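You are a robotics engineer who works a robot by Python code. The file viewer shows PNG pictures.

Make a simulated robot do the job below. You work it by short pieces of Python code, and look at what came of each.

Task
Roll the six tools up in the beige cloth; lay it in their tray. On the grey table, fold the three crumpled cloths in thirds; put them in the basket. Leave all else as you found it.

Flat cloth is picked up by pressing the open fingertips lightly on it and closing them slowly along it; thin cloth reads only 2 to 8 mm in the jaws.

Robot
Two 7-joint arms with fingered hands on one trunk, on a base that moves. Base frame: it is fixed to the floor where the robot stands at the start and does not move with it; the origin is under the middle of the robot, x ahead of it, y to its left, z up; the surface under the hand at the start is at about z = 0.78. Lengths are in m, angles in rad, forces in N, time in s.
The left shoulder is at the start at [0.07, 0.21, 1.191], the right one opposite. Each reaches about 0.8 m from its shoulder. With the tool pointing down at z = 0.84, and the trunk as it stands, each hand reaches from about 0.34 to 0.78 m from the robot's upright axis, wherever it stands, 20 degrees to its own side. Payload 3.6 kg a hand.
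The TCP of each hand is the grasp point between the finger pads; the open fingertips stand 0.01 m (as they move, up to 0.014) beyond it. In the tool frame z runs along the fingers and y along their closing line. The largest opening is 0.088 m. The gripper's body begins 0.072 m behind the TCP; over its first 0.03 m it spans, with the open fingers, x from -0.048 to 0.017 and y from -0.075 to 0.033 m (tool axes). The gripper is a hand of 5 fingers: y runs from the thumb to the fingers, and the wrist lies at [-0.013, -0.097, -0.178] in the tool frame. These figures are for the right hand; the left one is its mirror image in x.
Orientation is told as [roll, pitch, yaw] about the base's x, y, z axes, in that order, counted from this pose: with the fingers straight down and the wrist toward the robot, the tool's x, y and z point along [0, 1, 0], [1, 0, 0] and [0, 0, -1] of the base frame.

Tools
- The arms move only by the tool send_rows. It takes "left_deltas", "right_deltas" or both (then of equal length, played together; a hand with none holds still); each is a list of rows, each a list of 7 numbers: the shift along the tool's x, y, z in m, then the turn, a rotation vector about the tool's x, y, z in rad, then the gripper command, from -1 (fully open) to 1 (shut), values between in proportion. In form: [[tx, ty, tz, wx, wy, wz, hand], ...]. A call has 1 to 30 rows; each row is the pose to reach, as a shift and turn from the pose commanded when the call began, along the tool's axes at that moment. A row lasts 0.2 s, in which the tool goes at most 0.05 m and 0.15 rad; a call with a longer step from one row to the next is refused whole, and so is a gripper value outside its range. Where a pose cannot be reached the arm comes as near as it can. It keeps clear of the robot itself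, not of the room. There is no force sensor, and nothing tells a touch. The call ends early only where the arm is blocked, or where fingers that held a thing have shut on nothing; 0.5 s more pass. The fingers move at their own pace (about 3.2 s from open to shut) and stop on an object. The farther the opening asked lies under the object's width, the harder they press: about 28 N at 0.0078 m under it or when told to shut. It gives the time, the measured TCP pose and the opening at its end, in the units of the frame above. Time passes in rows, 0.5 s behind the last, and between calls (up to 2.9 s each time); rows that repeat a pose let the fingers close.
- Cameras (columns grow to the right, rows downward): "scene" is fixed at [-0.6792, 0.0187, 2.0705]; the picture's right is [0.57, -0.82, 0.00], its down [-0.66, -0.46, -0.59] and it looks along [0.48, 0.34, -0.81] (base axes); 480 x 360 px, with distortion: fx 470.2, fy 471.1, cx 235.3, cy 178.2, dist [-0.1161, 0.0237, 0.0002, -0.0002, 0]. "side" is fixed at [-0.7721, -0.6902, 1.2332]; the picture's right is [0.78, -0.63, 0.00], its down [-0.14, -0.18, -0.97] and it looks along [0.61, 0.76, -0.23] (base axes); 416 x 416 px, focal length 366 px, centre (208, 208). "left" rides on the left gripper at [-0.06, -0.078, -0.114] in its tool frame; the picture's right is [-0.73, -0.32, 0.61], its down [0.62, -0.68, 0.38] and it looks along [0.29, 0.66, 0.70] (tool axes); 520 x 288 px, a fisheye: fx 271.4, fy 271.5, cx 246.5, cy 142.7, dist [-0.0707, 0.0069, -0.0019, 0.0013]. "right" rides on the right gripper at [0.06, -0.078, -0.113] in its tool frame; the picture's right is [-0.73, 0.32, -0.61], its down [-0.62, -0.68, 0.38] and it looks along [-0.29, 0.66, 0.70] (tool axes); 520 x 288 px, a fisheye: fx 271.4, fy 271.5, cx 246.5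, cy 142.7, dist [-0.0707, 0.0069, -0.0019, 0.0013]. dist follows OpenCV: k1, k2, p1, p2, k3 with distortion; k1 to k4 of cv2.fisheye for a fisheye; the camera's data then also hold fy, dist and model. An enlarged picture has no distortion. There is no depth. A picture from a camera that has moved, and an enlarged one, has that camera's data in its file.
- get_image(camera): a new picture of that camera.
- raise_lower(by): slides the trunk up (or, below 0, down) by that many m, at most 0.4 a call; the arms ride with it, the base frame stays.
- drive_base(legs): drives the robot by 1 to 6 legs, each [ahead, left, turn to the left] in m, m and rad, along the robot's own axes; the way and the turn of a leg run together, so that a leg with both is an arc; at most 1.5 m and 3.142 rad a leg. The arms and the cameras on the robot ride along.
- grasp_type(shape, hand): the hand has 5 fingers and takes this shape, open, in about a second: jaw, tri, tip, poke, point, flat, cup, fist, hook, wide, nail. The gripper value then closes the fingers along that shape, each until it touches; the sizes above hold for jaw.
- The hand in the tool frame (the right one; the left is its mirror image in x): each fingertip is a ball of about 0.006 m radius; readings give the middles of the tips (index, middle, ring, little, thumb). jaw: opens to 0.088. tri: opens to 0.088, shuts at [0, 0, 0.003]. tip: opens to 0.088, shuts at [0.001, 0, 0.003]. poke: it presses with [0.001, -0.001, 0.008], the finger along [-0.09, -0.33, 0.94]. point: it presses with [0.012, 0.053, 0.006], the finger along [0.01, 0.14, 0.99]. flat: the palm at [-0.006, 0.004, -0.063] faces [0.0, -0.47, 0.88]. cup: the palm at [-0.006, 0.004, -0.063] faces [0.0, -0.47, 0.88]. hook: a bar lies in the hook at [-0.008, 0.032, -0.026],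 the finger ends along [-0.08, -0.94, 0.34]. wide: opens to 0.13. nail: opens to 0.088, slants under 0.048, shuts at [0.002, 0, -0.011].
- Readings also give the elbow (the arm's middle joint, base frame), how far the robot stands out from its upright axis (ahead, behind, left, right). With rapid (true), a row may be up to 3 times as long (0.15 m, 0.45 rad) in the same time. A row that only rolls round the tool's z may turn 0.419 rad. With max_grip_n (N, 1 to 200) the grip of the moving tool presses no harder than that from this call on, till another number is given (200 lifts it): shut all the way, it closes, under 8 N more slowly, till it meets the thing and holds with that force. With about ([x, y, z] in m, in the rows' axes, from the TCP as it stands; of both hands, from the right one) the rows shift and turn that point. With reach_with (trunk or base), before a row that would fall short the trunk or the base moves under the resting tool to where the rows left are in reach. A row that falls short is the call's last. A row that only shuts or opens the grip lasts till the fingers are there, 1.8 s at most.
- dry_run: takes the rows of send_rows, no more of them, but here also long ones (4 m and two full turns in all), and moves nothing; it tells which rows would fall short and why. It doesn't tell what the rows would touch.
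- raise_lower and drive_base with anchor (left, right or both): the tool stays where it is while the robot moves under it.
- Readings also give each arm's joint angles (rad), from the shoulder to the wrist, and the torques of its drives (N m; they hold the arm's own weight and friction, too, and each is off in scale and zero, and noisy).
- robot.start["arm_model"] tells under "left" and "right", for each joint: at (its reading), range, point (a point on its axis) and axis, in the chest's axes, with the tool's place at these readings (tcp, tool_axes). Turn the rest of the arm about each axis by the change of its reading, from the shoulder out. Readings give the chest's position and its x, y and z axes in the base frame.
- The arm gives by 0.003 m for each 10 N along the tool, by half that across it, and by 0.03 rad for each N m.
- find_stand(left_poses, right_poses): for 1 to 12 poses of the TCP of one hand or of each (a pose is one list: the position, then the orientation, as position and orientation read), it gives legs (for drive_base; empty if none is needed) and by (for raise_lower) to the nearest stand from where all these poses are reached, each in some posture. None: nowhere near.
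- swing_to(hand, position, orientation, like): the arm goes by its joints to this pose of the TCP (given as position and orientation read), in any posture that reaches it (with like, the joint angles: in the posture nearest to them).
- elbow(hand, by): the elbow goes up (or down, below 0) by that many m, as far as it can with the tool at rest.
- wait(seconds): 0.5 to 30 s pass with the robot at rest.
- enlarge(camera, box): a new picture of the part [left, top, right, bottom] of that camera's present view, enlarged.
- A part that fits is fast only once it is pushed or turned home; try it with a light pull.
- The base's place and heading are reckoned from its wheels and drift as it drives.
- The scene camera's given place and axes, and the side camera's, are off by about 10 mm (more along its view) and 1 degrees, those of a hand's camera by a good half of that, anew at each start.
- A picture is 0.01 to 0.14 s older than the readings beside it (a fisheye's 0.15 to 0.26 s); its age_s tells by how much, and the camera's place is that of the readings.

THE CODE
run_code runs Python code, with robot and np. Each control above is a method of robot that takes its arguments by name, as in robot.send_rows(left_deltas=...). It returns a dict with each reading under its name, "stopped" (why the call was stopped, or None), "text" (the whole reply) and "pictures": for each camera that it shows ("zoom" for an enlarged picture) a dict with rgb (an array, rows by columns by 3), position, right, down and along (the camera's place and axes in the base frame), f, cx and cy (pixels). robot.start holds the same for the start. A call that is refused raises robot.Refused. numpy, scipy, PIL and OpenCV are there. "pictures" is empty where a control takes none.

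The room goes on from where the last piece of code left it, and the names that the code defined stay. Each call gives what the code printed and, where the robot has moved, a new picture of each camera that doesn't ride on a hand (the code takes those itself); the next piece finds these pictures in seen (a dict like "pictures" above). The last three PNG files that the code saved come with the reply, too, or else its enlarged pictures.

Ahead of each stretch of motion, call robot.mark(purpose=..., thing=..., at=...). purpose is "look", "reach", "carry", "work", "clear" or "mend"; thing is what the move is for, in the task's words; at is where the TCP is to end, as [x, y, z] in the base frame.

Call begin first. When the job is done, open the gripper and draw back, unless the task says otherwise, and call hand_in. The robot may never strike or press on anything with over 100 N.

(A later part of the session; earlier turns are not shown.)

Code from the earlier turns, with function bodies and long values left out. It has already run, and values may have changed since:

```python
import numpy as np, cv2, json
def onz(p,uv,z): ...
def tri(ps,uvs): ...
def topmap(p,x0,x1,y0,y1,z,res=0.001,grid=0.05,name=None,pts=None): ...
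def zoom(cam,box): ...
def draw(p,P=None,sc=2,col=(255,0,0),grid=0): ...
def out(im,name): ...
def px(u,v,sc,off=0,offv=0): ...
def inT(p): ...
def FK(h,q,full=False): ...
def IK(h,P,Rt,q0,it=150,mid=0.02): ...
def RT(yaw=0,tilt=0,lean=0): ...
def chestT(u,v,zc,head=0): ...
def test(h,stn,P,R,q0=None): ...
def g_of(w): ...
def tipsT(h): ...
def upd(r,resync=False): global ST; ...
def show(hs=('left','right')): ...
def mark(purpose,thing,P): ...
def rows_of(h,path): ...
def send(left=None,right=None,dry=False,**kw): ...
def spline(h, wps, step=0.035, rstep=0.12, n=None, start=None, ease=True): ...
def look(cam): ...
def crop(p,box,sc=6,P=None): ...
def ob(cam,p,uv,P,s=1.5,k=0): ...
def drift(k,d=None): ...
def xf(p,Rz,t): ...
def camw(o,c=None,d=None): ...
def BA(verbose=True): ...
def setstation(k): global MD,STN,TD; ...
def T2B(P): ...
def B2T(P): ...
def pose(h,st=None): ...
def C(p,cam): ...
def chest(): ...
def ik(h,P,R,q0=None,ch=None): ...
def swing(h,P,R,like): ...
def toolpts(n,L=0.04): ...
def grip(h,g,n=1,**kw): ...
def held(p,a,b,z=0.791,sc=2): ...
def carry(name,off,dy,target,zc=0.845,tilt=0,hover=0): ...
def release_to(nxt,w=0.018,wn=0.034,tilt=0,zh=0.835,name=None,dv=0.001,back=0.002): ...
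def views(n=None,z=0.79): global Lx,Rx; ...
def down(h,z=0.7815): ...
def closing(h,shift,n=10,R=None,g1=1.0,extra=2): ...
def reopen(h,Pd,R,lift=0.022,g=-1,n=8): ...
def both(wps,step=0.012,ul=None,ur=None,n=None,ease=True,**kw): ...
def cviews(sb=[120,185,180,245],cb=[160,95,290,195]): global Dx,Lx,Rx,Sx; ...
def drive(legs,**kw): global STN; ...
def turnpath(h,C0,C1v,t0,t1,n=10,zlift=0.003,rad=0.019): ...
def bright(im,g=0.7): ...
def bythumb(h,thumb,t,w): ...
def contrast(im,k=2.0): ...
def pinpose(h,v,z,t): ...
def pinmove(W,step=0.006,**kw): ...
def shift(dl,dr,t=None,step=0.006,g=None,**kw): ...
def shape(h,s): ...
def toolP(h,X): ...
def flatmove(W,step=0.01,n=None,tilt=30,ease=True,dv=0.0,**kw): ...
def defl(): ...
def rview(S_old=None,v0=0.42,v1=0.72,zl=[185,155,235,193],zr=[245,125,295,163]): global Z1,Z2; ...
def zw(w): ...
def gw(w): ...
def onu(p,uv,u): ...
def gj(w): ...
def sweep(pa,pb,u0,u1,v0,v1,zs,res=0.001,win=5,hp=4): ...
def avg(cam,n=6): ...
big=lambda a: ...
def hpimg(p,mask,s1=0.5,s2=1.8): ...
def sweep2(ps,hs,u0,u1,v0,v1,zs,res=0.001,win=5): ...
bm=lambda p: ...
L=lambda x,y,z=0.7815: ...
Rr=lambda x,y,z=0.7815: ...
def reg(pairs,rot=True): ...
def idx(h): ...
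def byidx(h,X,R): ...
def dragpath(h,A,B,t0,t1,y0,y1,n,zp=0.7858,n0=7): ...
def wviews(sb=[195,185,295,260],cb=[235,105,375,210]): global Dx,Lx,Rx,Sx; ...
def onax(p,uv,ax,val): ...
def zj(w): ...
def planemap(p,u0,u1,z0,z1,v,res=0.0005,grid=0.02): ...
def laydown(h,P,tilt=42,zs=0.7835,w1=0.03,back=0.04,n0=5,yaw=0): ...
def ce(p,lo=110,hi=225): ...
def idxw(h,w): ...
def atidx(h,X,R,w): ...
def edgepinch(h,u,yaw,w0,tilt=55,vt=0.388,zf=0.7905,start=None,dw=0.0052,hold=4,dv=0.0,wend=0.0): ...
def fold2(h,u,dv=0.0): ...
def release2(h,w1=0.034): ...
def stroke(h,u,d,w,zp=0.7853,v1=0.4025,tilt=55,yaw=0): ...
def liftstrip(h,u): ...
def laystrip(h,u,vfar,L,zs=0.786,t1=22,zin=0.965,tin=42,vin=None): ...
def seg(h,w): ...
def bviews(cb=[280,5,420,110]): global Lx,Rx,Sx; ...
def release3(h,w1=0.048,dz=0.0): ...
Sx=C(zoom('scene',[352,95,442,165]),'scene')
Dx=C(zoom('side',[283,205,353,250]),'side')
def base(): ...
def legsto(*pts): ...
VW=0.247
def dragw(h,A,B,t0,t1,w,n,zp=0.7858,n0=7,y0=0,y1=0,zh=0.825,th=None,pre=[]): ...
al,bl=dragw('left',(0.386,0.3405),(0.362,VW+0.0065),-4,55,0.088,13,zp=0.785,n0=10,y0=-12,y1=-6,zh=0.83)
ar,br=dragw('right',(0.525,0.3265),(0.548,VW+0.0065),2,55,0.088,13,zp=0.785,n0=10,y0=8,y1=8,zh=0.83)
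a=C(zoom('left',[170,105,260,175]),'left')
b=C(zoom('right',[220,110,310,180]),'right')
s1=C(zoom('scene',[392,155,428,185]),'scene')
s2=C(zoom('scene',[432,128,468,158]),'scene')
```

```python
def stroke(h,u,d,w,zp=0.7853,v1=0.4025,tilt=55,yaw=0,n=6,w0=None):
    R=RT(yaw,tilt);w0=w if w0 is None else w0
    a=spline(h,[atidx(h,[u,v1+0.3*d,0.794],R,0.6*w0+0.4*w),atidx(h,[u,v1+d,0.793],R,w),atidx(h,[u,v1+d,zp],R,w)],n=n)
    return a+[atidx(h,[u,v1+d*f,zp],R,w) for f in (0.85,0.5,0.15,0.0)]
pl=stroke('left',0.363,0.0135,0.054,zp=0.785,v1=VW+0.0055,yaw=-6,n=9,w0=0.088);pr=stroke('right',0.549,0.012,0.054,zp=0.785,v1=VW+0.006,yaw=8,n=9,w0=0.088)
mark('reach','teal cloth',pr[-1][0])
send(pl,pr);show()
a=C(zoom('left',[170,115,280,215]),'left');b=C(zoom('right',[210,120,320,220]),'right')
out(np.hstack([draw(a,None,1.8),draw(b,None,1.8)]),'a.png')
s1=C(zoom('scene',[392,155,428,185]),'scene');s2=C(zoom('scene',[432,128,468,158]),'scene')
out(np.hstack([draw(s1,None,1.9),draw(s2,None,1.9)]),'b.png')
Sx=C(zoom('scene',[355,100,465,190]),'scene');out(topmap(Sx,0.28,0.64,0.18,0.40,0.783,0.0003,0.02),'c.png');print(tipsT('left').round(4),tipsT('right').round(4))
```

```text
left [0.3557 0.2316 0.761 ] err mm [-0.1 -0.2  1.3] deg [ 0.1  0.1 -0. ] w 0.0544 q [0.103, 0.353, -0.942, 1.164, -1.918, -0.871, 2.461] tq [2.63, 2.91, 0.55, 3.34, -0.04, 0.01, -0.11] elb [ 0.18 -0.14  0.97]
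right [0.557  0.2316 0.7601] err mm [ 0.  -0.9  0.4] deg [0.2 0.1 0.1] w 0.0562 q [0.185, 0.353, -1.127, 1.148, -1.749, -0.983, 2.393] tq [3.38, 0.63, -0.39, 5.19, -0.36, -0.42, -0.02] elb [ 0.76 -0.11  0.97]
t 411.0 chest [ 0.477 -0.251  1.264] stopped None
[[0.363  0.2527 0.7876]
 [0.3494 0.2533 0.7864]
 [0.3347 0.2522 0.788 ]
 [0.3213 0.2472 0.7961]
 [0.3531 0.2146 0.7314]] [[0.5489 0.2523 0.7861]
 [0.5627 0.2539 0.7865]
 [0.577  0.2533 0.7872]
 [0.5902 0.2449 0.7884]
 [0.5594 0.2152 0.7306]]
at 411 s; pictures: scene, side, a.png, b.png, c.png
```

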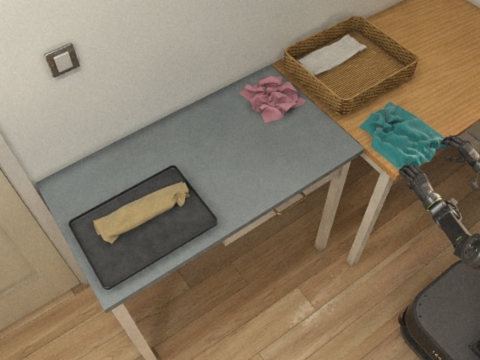

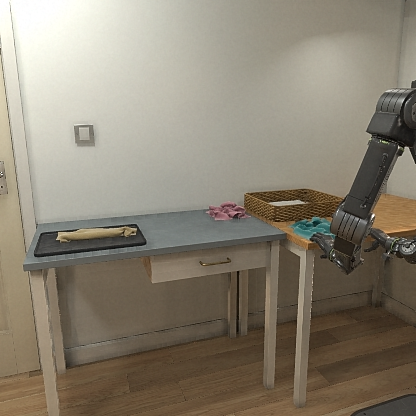

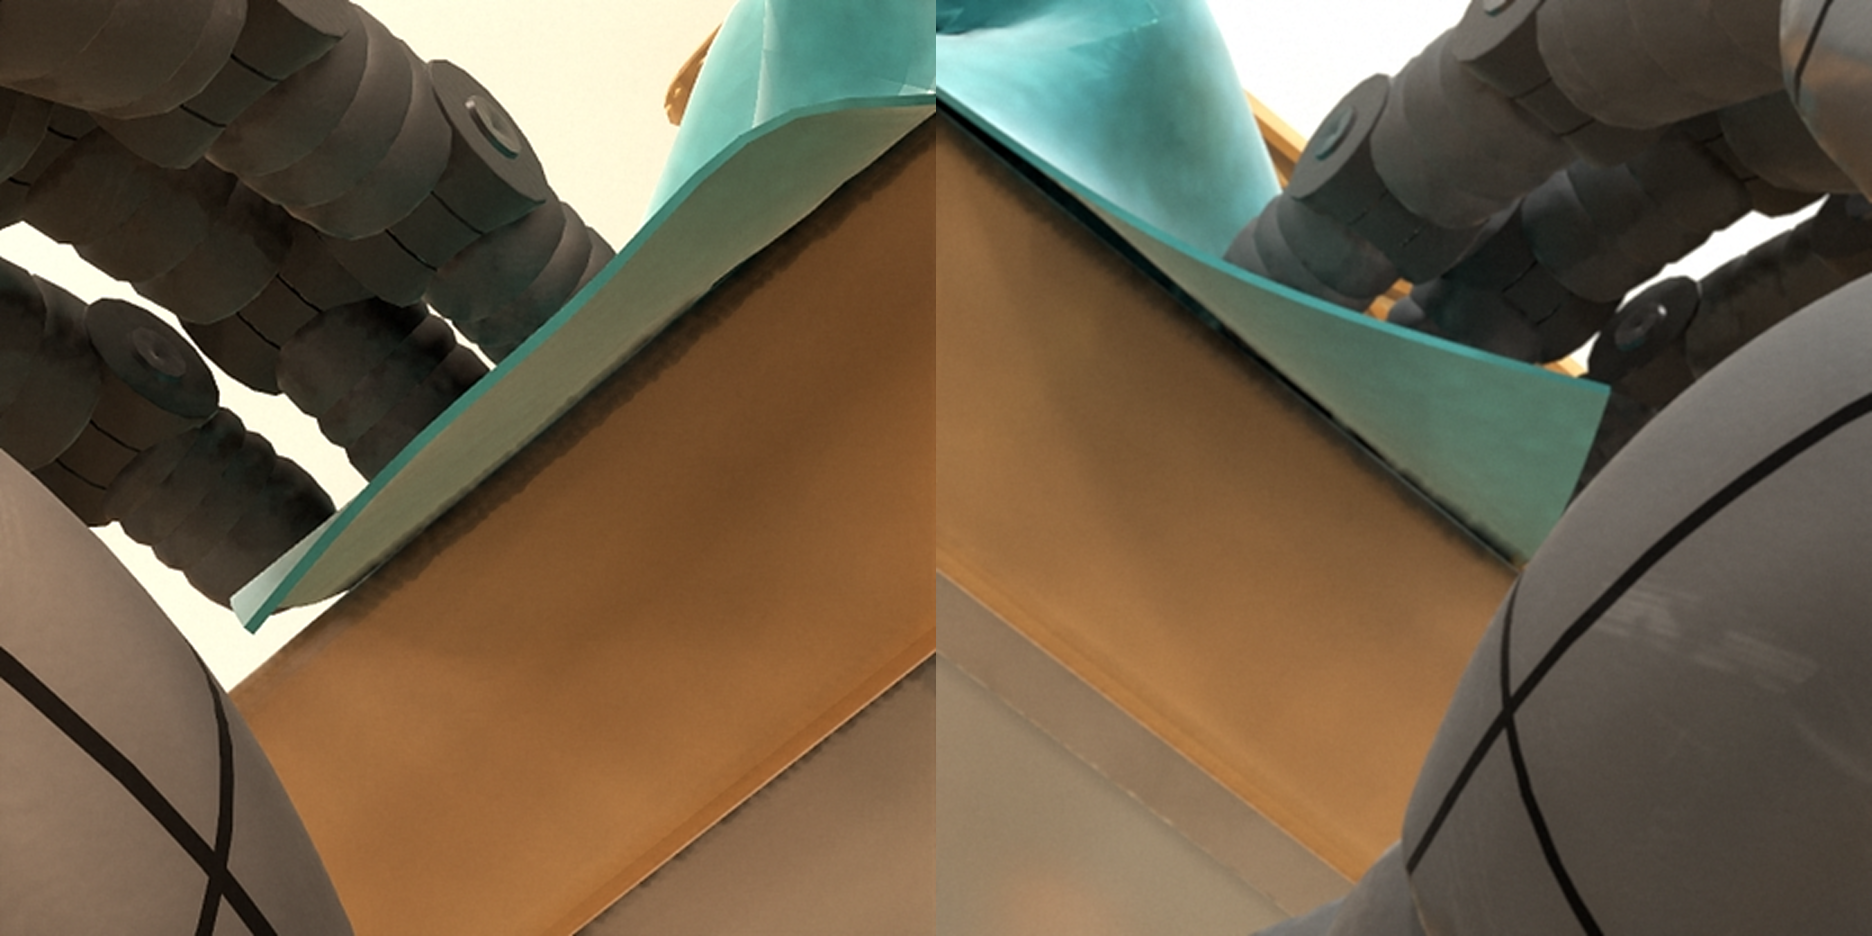

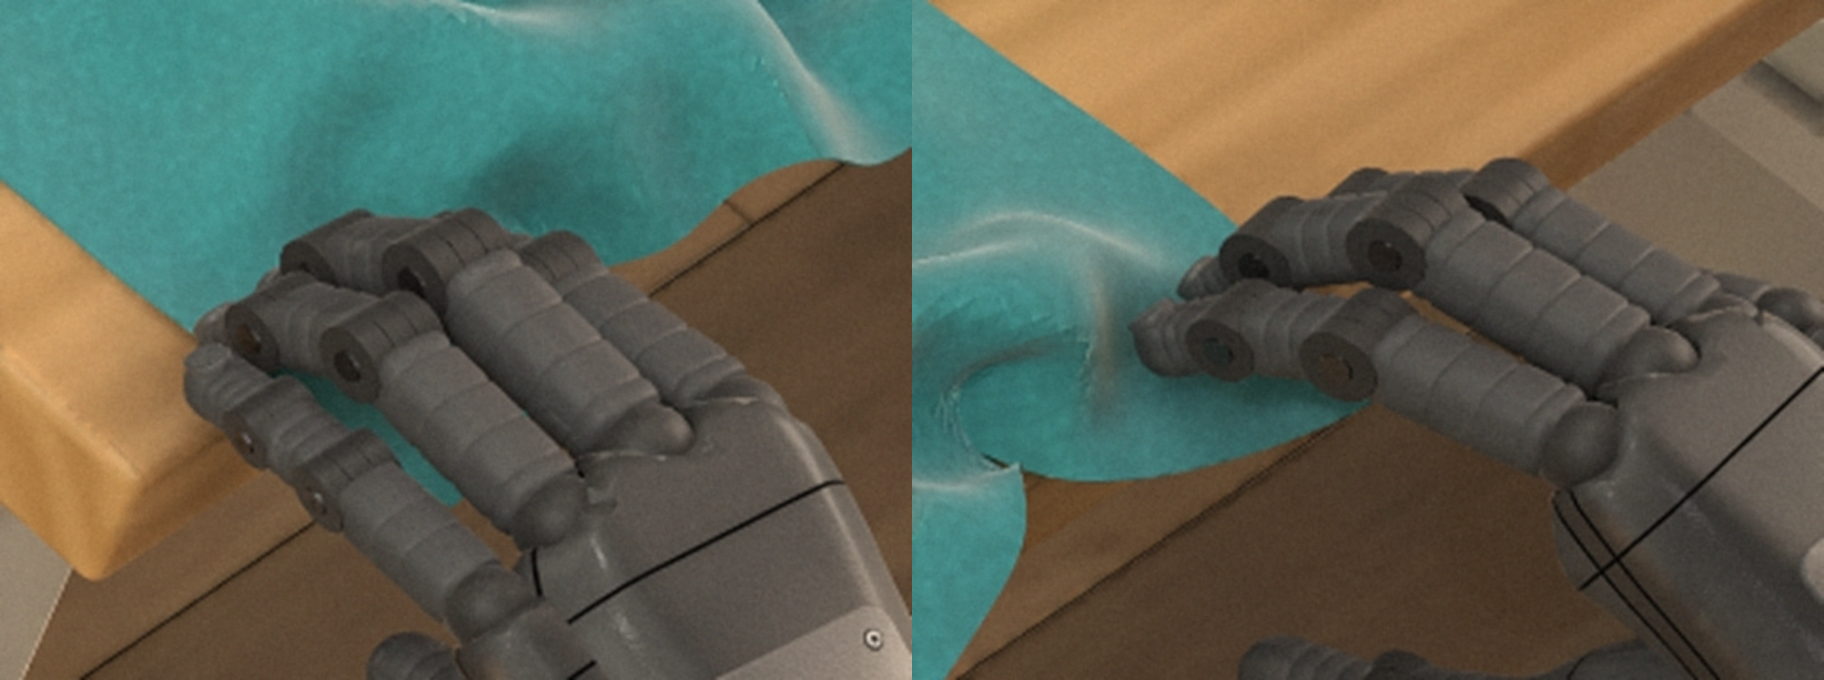

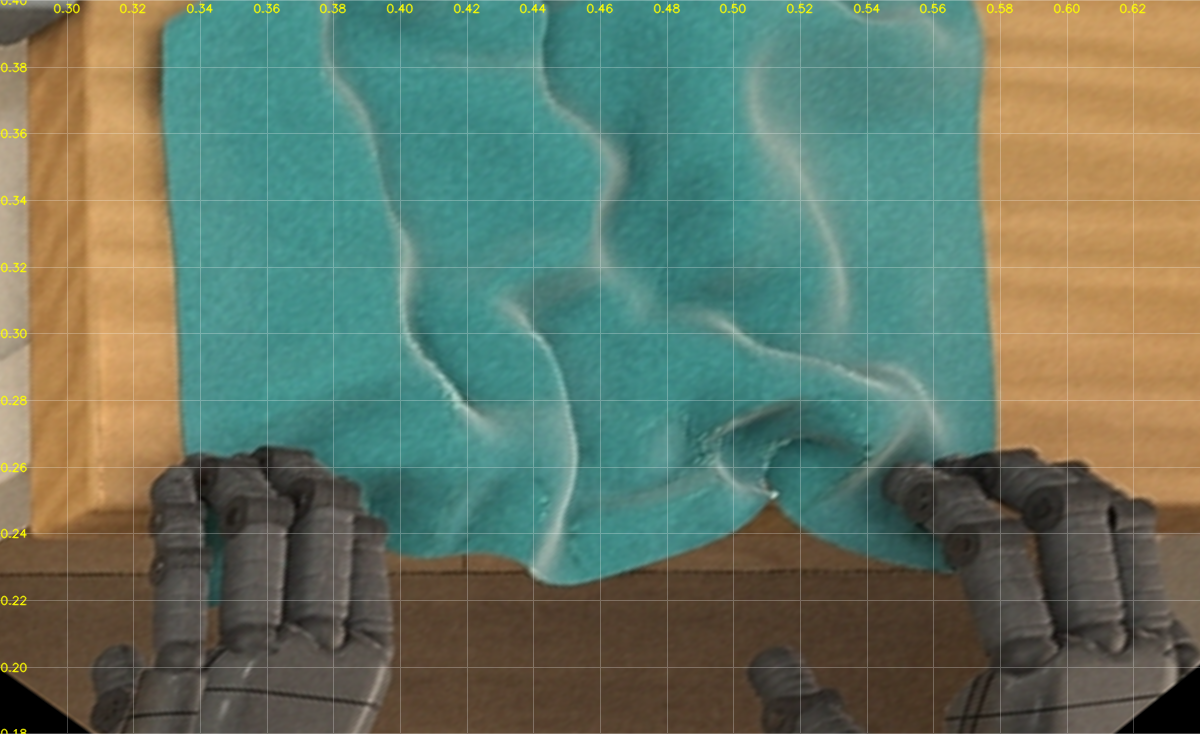

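```python
pl=edgepinch('left',0.355,-6,0.054,vt=VW-0.0105,zf=0.7925,dv=0.001);pr=edgepinch('right',0.559,8,0.054,vt=VW-0.0088,zf=0.7925)
mark('reach','teal cloth',pr[-1][0])
send(pl,pr,max_grip_n=12);show()
a=C(zoom('left',[190,140,300,240]),'left');b=C(zoom('right',[190,140,300,240]),'right')
out(np.hstack([draw(a,None,1.8),draw(b,None,1.8)]),'a.png')
Sx=C(zoom('scene',[355,100,465,190]),'scene');out(topmap(Sx,0.28,0.64,0.18,0.40,0.783,0.0003,0.02),'c.png');print(tipsT('left').round(4),tipsT('right').round(4))
```

```text
left [0.3551 0.2351 0.7867] err mm [-0.1 -0.2  1. ] deg [ 0.1  0.1 -0. ] w 0.0026 q [0.07, 0.396, -0.899, 1.312, -1.854, -0.81, 2.351] tq [3.37, 2.22, 0.41, 3.67, -0.11, -0.02, -0.14] elb [ 0.17 -0.15  0.97]
right [0.5588 0.2376 0.7857] err mm [ 0.  -0.4 -0. ] deg [0.2 0.1 0. ] w 0.0011 q [0.169, 0.407, -1.089, 1.292, -1.691, -0.935, 2.292] tq [4.23, 0.64, 0.25, 5.94, -0.46, -0.53, -0.01] elb [ 0.78 -0.11  0.98]
t 415.1 chest [ 0.476 -0.251  1.264] stopped None
[[0.362  0.2412 0.791 ]
 [0.3456 0.2412 0.7896]
 [0.3321 0.2398 0.7861]
 [0.3193 0.2324 0.7956]
 [0.3559 0.2326 0.7821]] [[0.553  0.2409 0.7872]
 [0.5681 0.2436 0.7889]
 [0.5808 0.2408 0.7855]
 [0.5955 0.2352 0.7921]
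 [0.5579 0.2357 0.7817]]
at 415 s; pictures: scene, side, a.png, c.png
```

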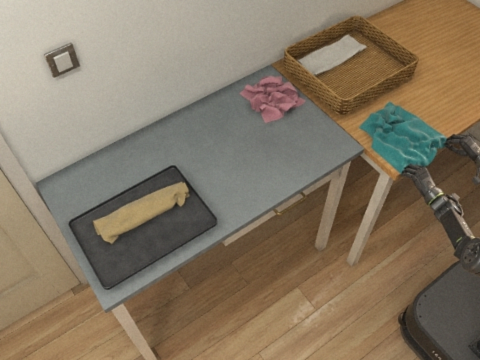

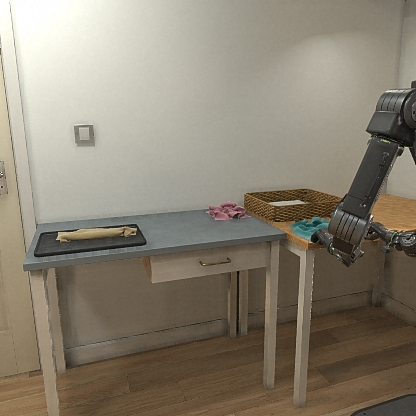

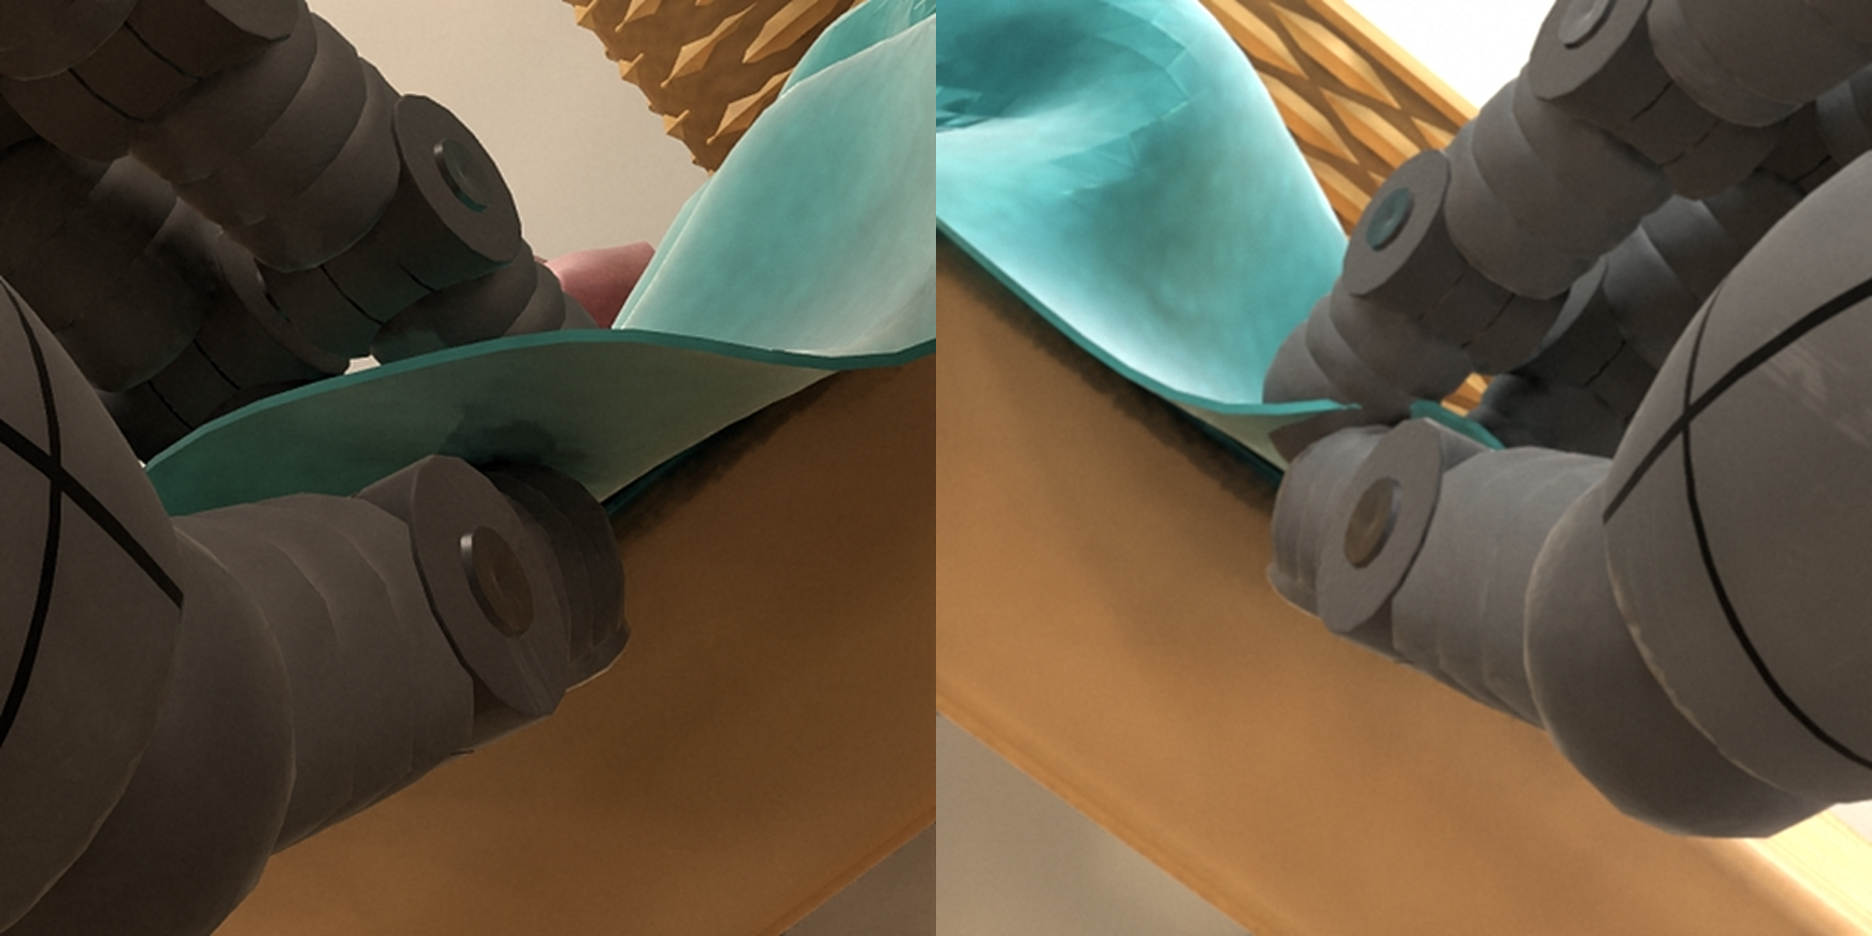

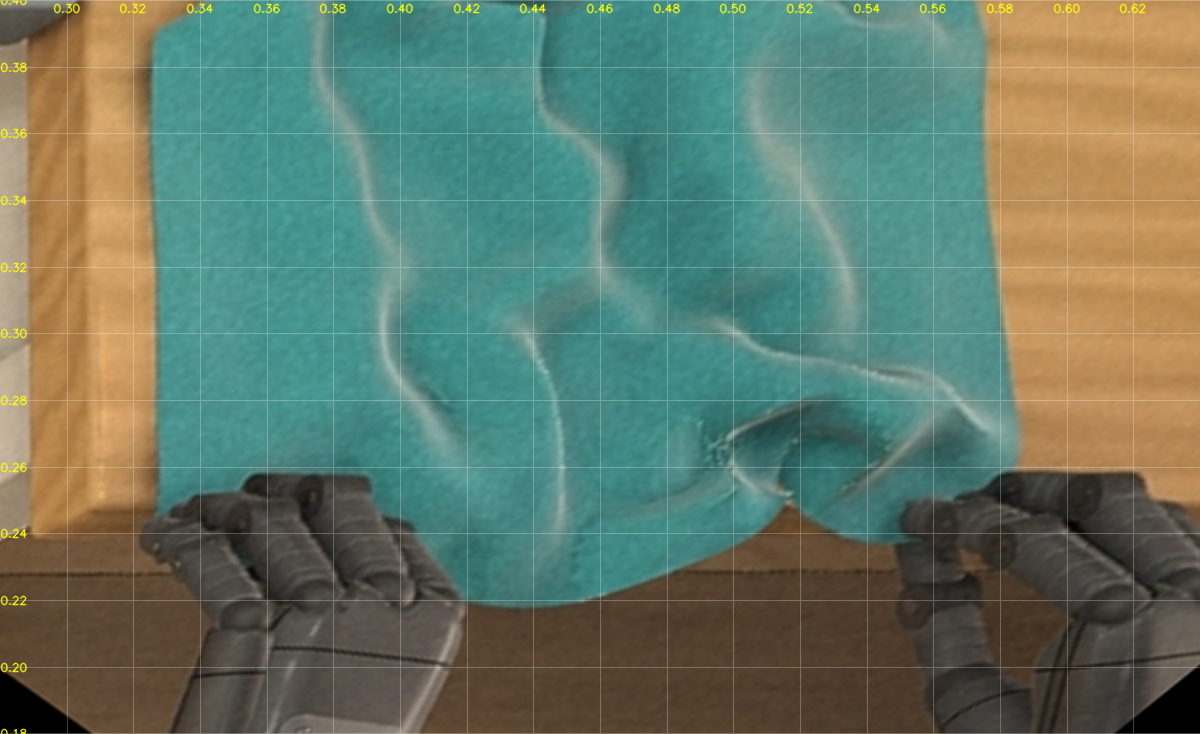

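```python
pl=spline('left',[((0.354,0.238,0.81),RT(-5,55),1),((0.349,0.25,0.87),RT(-3,54),1)],n=6)
pr=spline('right',[((0.560,0.240,0.81),RT(7,55),1),((0.566,0.25,0.87),RT(4,54),1)],n=6)
mark('carry','teal cloth',(0.22,0.36,1.065))
send(pl,pr);show();wviews(sb=[280,175,380,265],cb=[355,90,475,190])
```

```text
left [0.3488 0.2495 0.8708] err mm [-0.2 -0.5  0.8] deg [ 0.2 -0.   0.1] w 0.0022 q [-0.042, 0.41, -0.684, 1.688, -1.559, -0.642, 1.899] tq [3.53, 2.76, 0.95, 5.32, -0.27, -0.07, -0.11] elb [ 0.16 -0.18  0.97]
right [0.5658 0.2495 0.8702] err mm [-0.2 -0.5  0.2] deg [-0.   0.1  0.2] w 0.0011 q [0.103, 0.487, -0.939, 1.682, -1.407, -0.866, 1.873] tq [4.0, 1.02, 0.32, 6.89, -0.66, -0.38, 0.06] elb [ 0.81 -0.13  0.99]
t 416.9 chest [ 0.477 -0.251  1.265] stopped None
at 417 s; pictures: scene, side, a.png, b.png, c.png
```

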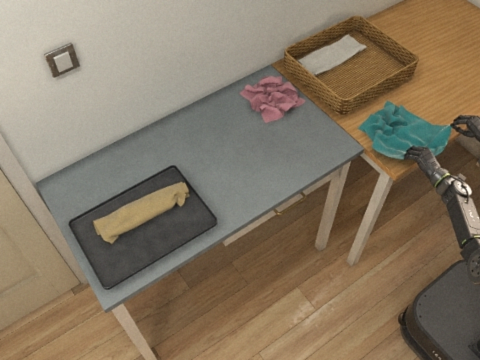

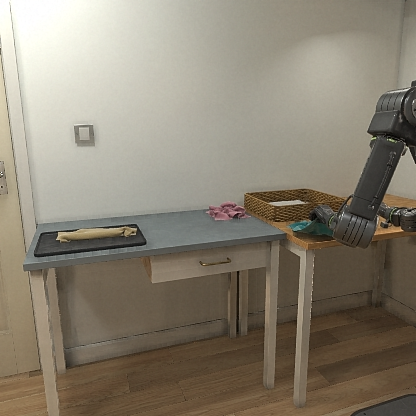

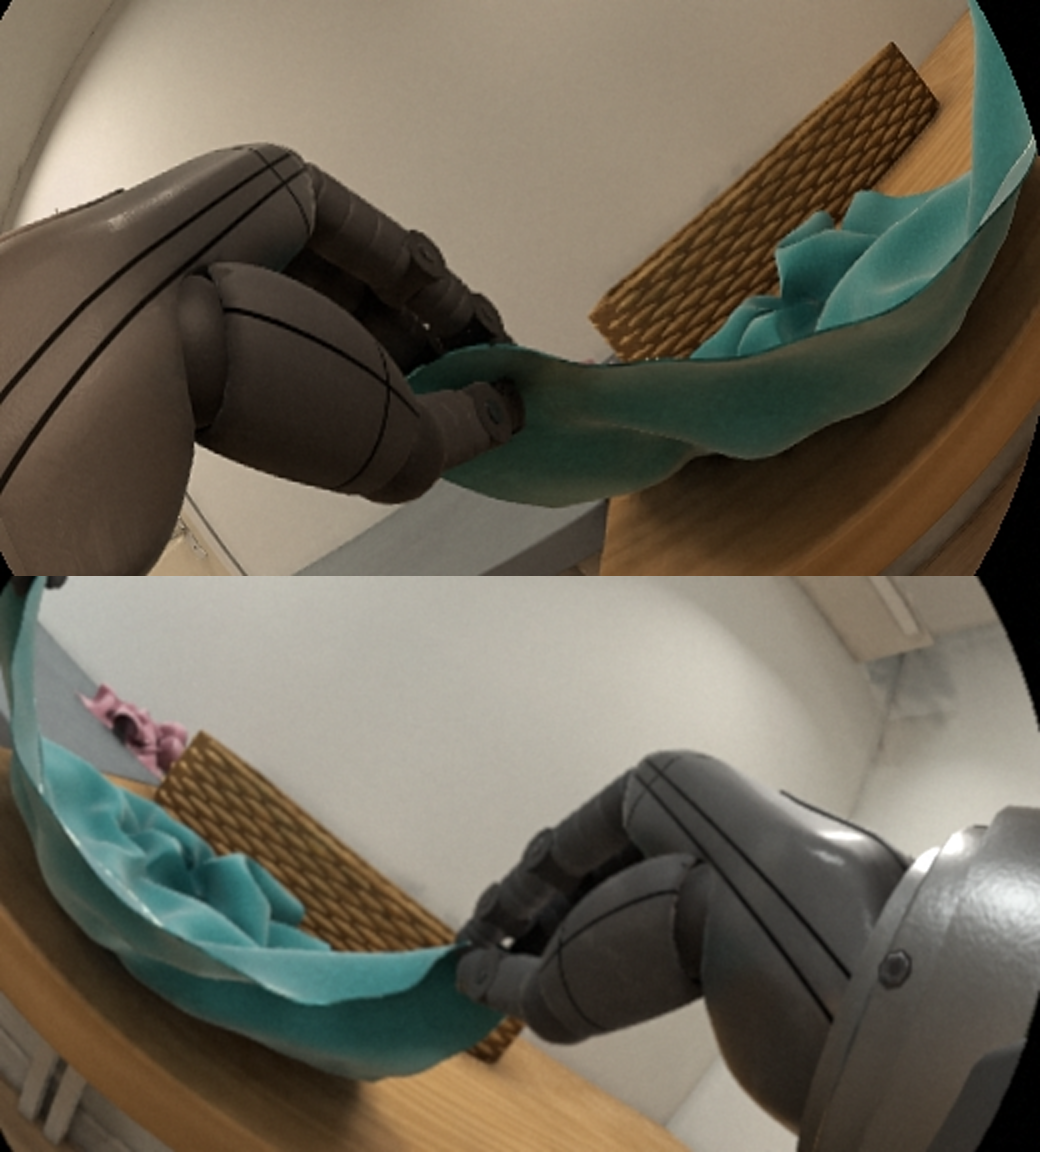

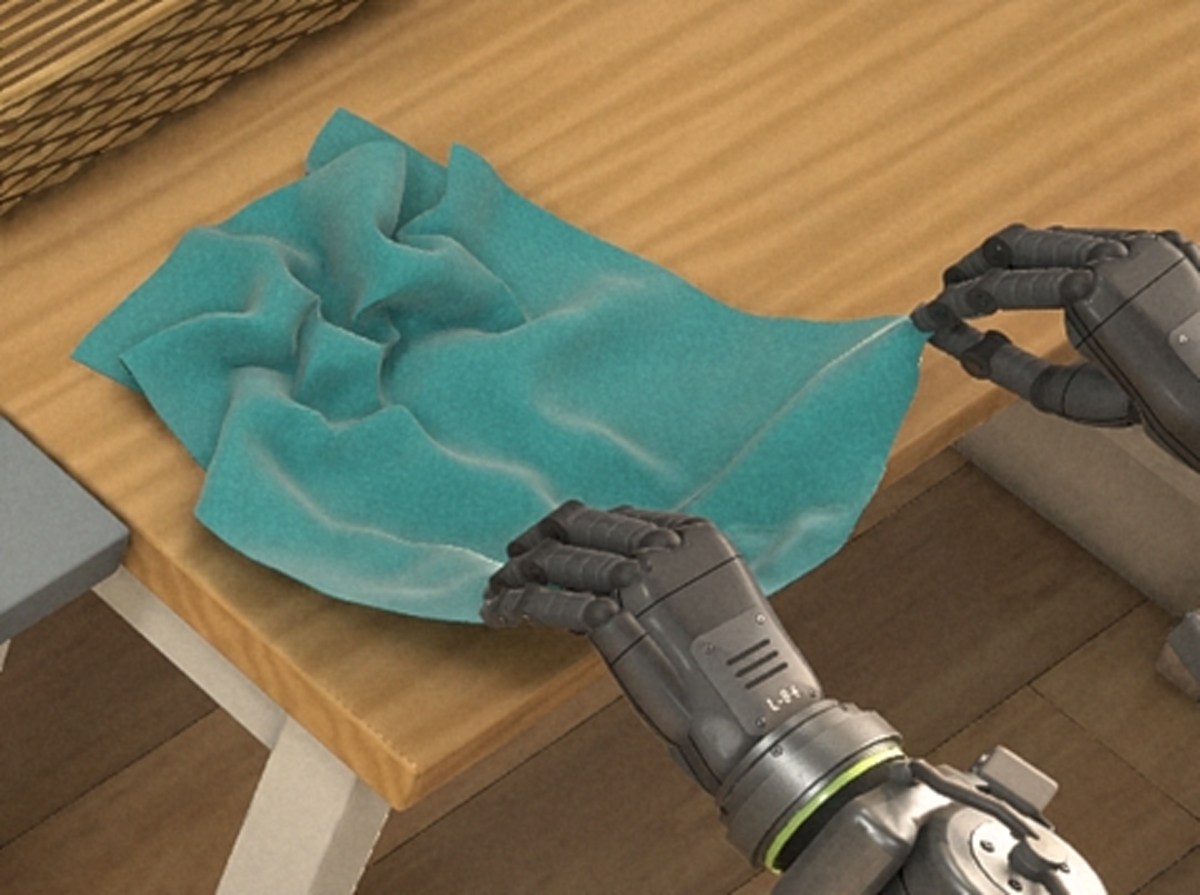

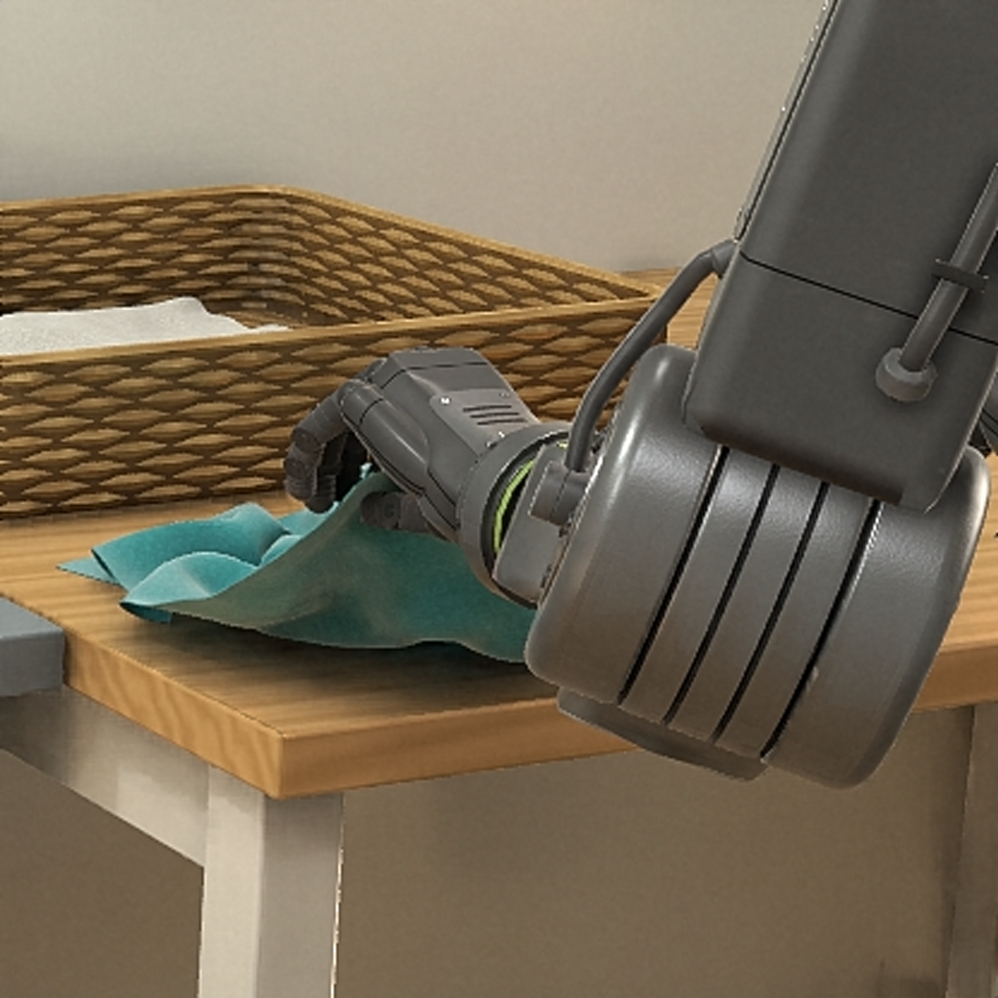

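```python
pl=spline('left',[((0.349,0.29,0.98),RT(0,52),1),((0.349,0.31,1.09),RT(0,56),1),((0.349,0.28,1.165),RT(0,66),1)],n=14)
pr=spline('right',[((0.588,0.29,0.98),RT(0,52),1),((0.602,0.31,1.09),RT(0,56),1),((0.606,0.28,1.165),RT(0,66),1)],n=14)
print(send(pl,pr,dry=True)[:60])
send(pl,pr);show();wviews(sb=[280,110,416,260],cb=[355,40,480,190])
```

```text
every row is in reach
left fingertips at the last pose, as n
left [0.3486 0.2793 1.1653] err mm [-0.4 -0.7  0.3] deg [-0.1  0.1  0. ] w 0.0022 q [0.29, 0.456, -0.602, 2.311, -0.716, -0.934, 0.967] tq [5.74, 2.9, 2.25, 4.23, -0.45, 0.35, -0.05] elb [ 0.14 -0.09  1.  ]
right [0.6059 0.2801 1.165 ] err mm [-0.1  0.1 -0. ] deg [-0.2  0.1  0.1] w 0.0011 q [0.386, 0.646, -0.721, 2.342, -0.735, -1.079, 1.154] tq [5.72, 2.37, 2.24, 6.05, -0.77, 0.03, -0.02] elb [ 0.85 -0.06  1.03]
t 420.3 chest [ 0.477 -0.25   1.264] stopped None
at 421 s; pictures: scene, side, a.png, b.png, c.png
```

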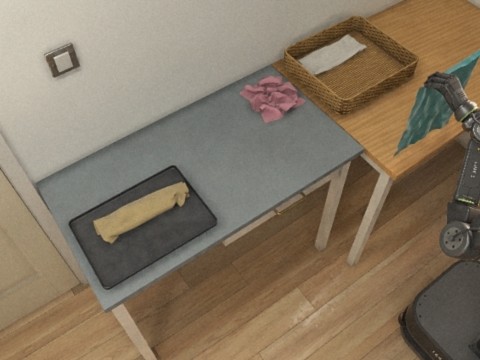

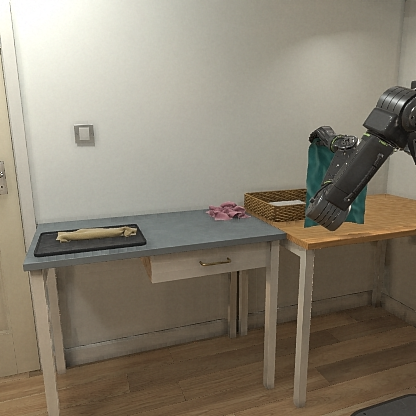

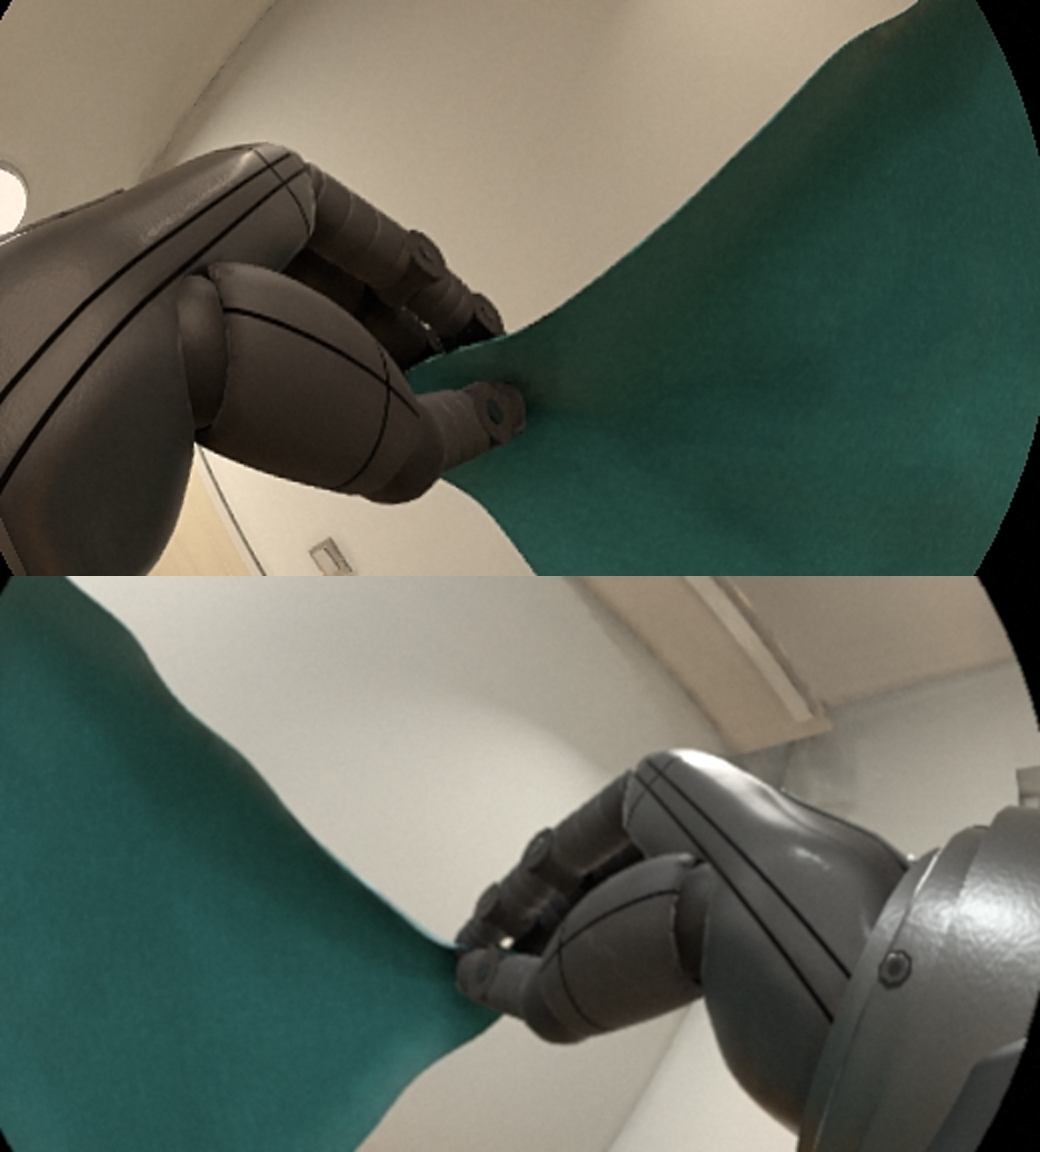

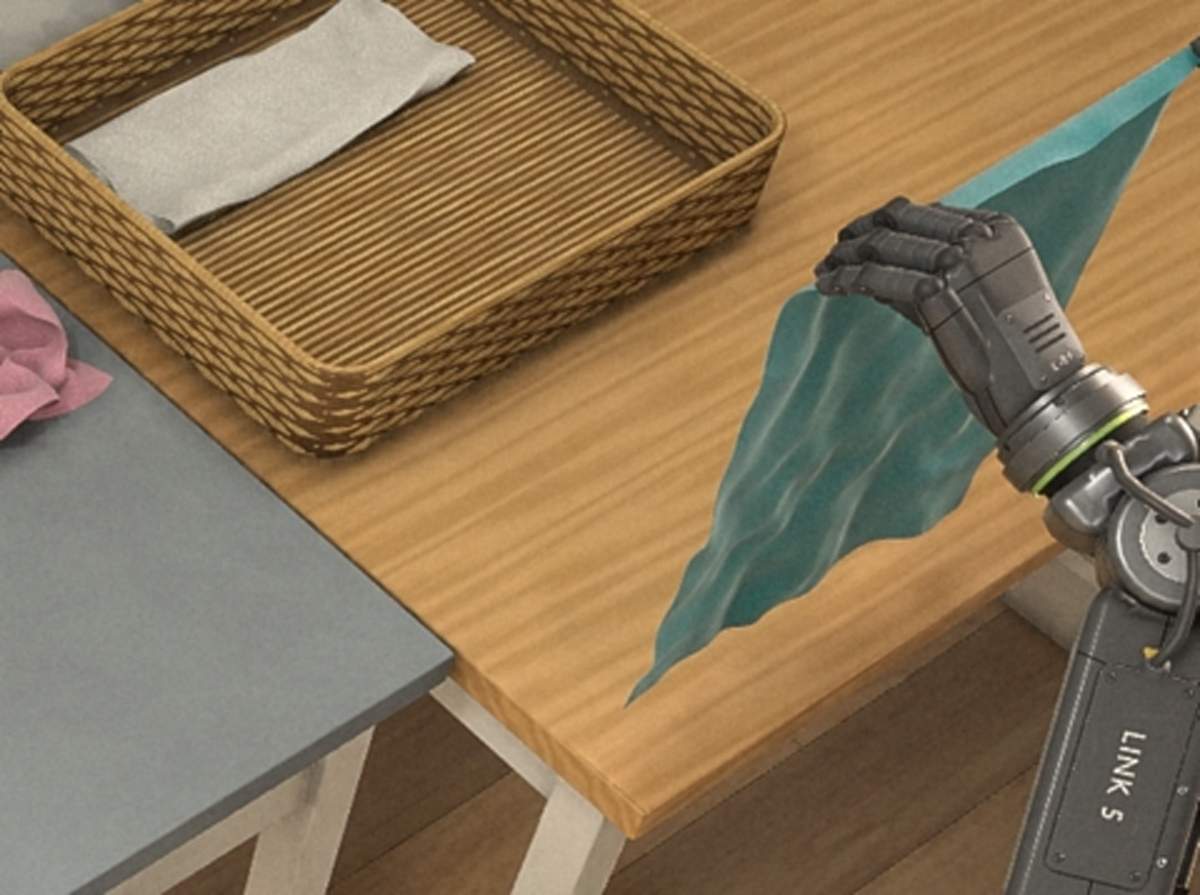

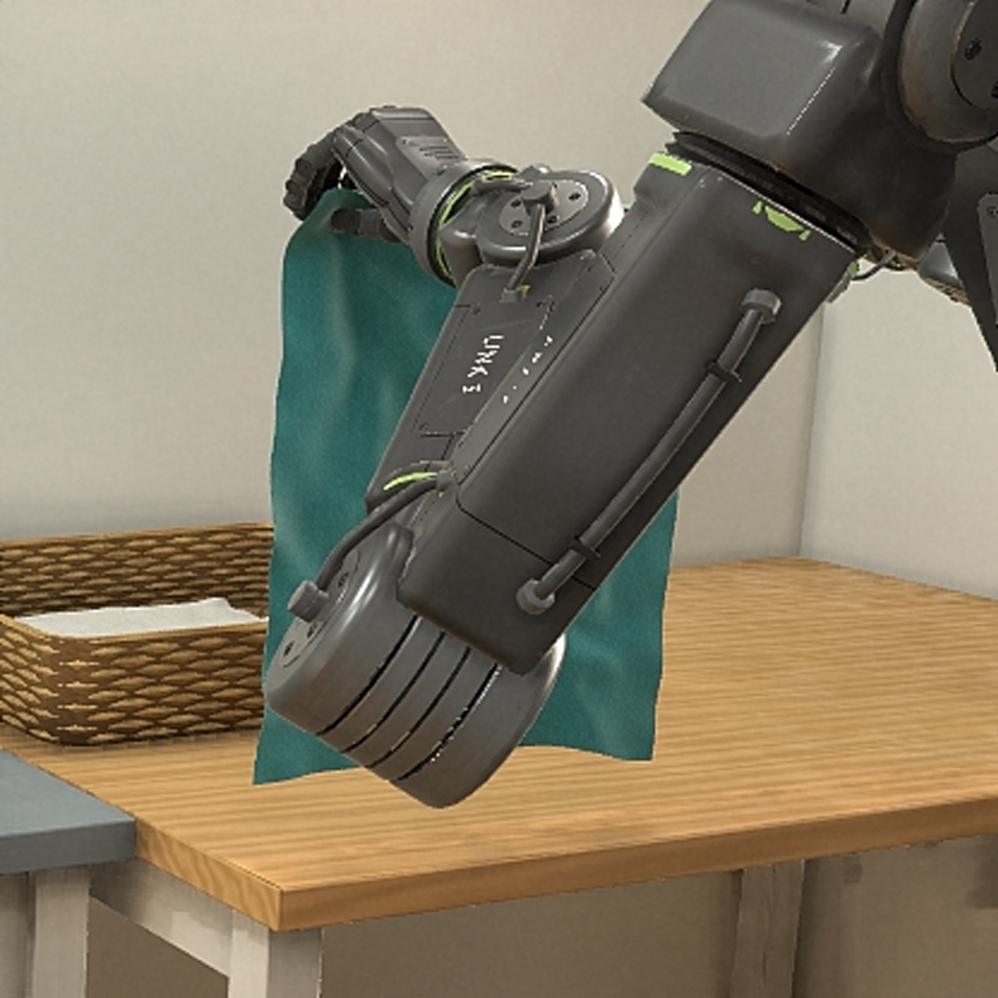

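```python
print(tri([Sx,Dx],[px(625,709,2.5),px(252,784,2.4)]))
for uv in [(925,535),(960,505),(905,537)]: print(tri([Sx,Dx],[px(*uv,2.5),px(652,760,2.4)]))
print(tri([Sx,Dx],[px(783,305,2.5),px(286,245,2.4)]))
print([np.ravel(onax(Dx,px(*uv,2.4),1,0.29)).round(3).tolist() for uv in [(252,784),(355,768),(530,745),(652,760),(678,490)]])
for uv in [(1168,95),(1150,150),(1070,300)]: print([np.ravel(onax(Sx,px(*uv,2.5),1,v)).round(3).tolist() for v in (0.285,0.295)])
```

```text
(array([0.31668505, 0.28974857, 0.83217034]), [0.0009, 0.0009])
(array([0.58834251, 0.28268181, 0.81625513]), [0.0115, 0.0115])
(array([0.60840573, 0.28941426, 0.81793093]), [0.0005, 0.0005])
(array([0.58725384, 0.28845033, 0.81257612]), [0.0169, 0.0169])
(array([0.31832018, 0.29241343, 1.14486681]), [0.003, 0.003])
[[0.316, 0.29, 0.832], [0.387, 0.29, 0.834], [0.514, 0.29, 0.836], [0.608, 0.29, 0.818], [0.61, 0.29, 0.989]]
[[0.588, 0.285, 1.143], [0.613, 0.295, 1.125]]
[[0.601, 0.285, 1.101], [0.626, 0.295, 1.082]]
[[0.6, 0.285, 0.996], [0.625, 0.295, 0.974]]
at 421 s; pictures: none, as the robot has not moved
```

```python
offL=np.array([0.3167,0.2897,0.8322])-pose('left')[0];offR=np.array([0.6084,0.2894,0.818])-pose('right')[0]
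print(base())
mark('carry','teal cloth',(0.215,0.36,1.073))
drive(legsto((0.08,-0.10)));print(base());show();wviews(sb=[160,110,300,270],cb=[230,40,390,200])
```

```text
(np.float64(0.47550240769097496), np.float64(-0.25505727019245067), np.float64(0.023783047530369385))
(np.float64(0.07472388568006573), np.float64(-0.0965192422787948), np.float64(-0.023216952469630885))
left [-0.0321  0.4436  1.1648] err mm [0. 0. 0.] deg [ 0.  0. -0.] w 0.0022 q [0.29, 0.456, -0.602, 2.311, -0.716, -0.932, 0.967] tq [5.64, 2.63, 1.66, 4.34, -0.45, 0.24, -0.14] elb [-0.25  0.09  1.  ]
right [0.2252 0.4333 1.1649] err mm [0. 0. 0.] deg [-0.  0. -0.] w 0.0011 q [0.386, 0.646, -0.721, 2.344, -0.735, -1.08, 1.154] tq [5.94, 2.11, 2.08, 6.0, -0.7, -0.04, -0.08] elb [0.46 0.09 1.03]
t 424.5 chest [ 0.074 -0.091  1.264] stopped None
at 426 s; pictures: scene, side, a.png, b.png, c.png
```

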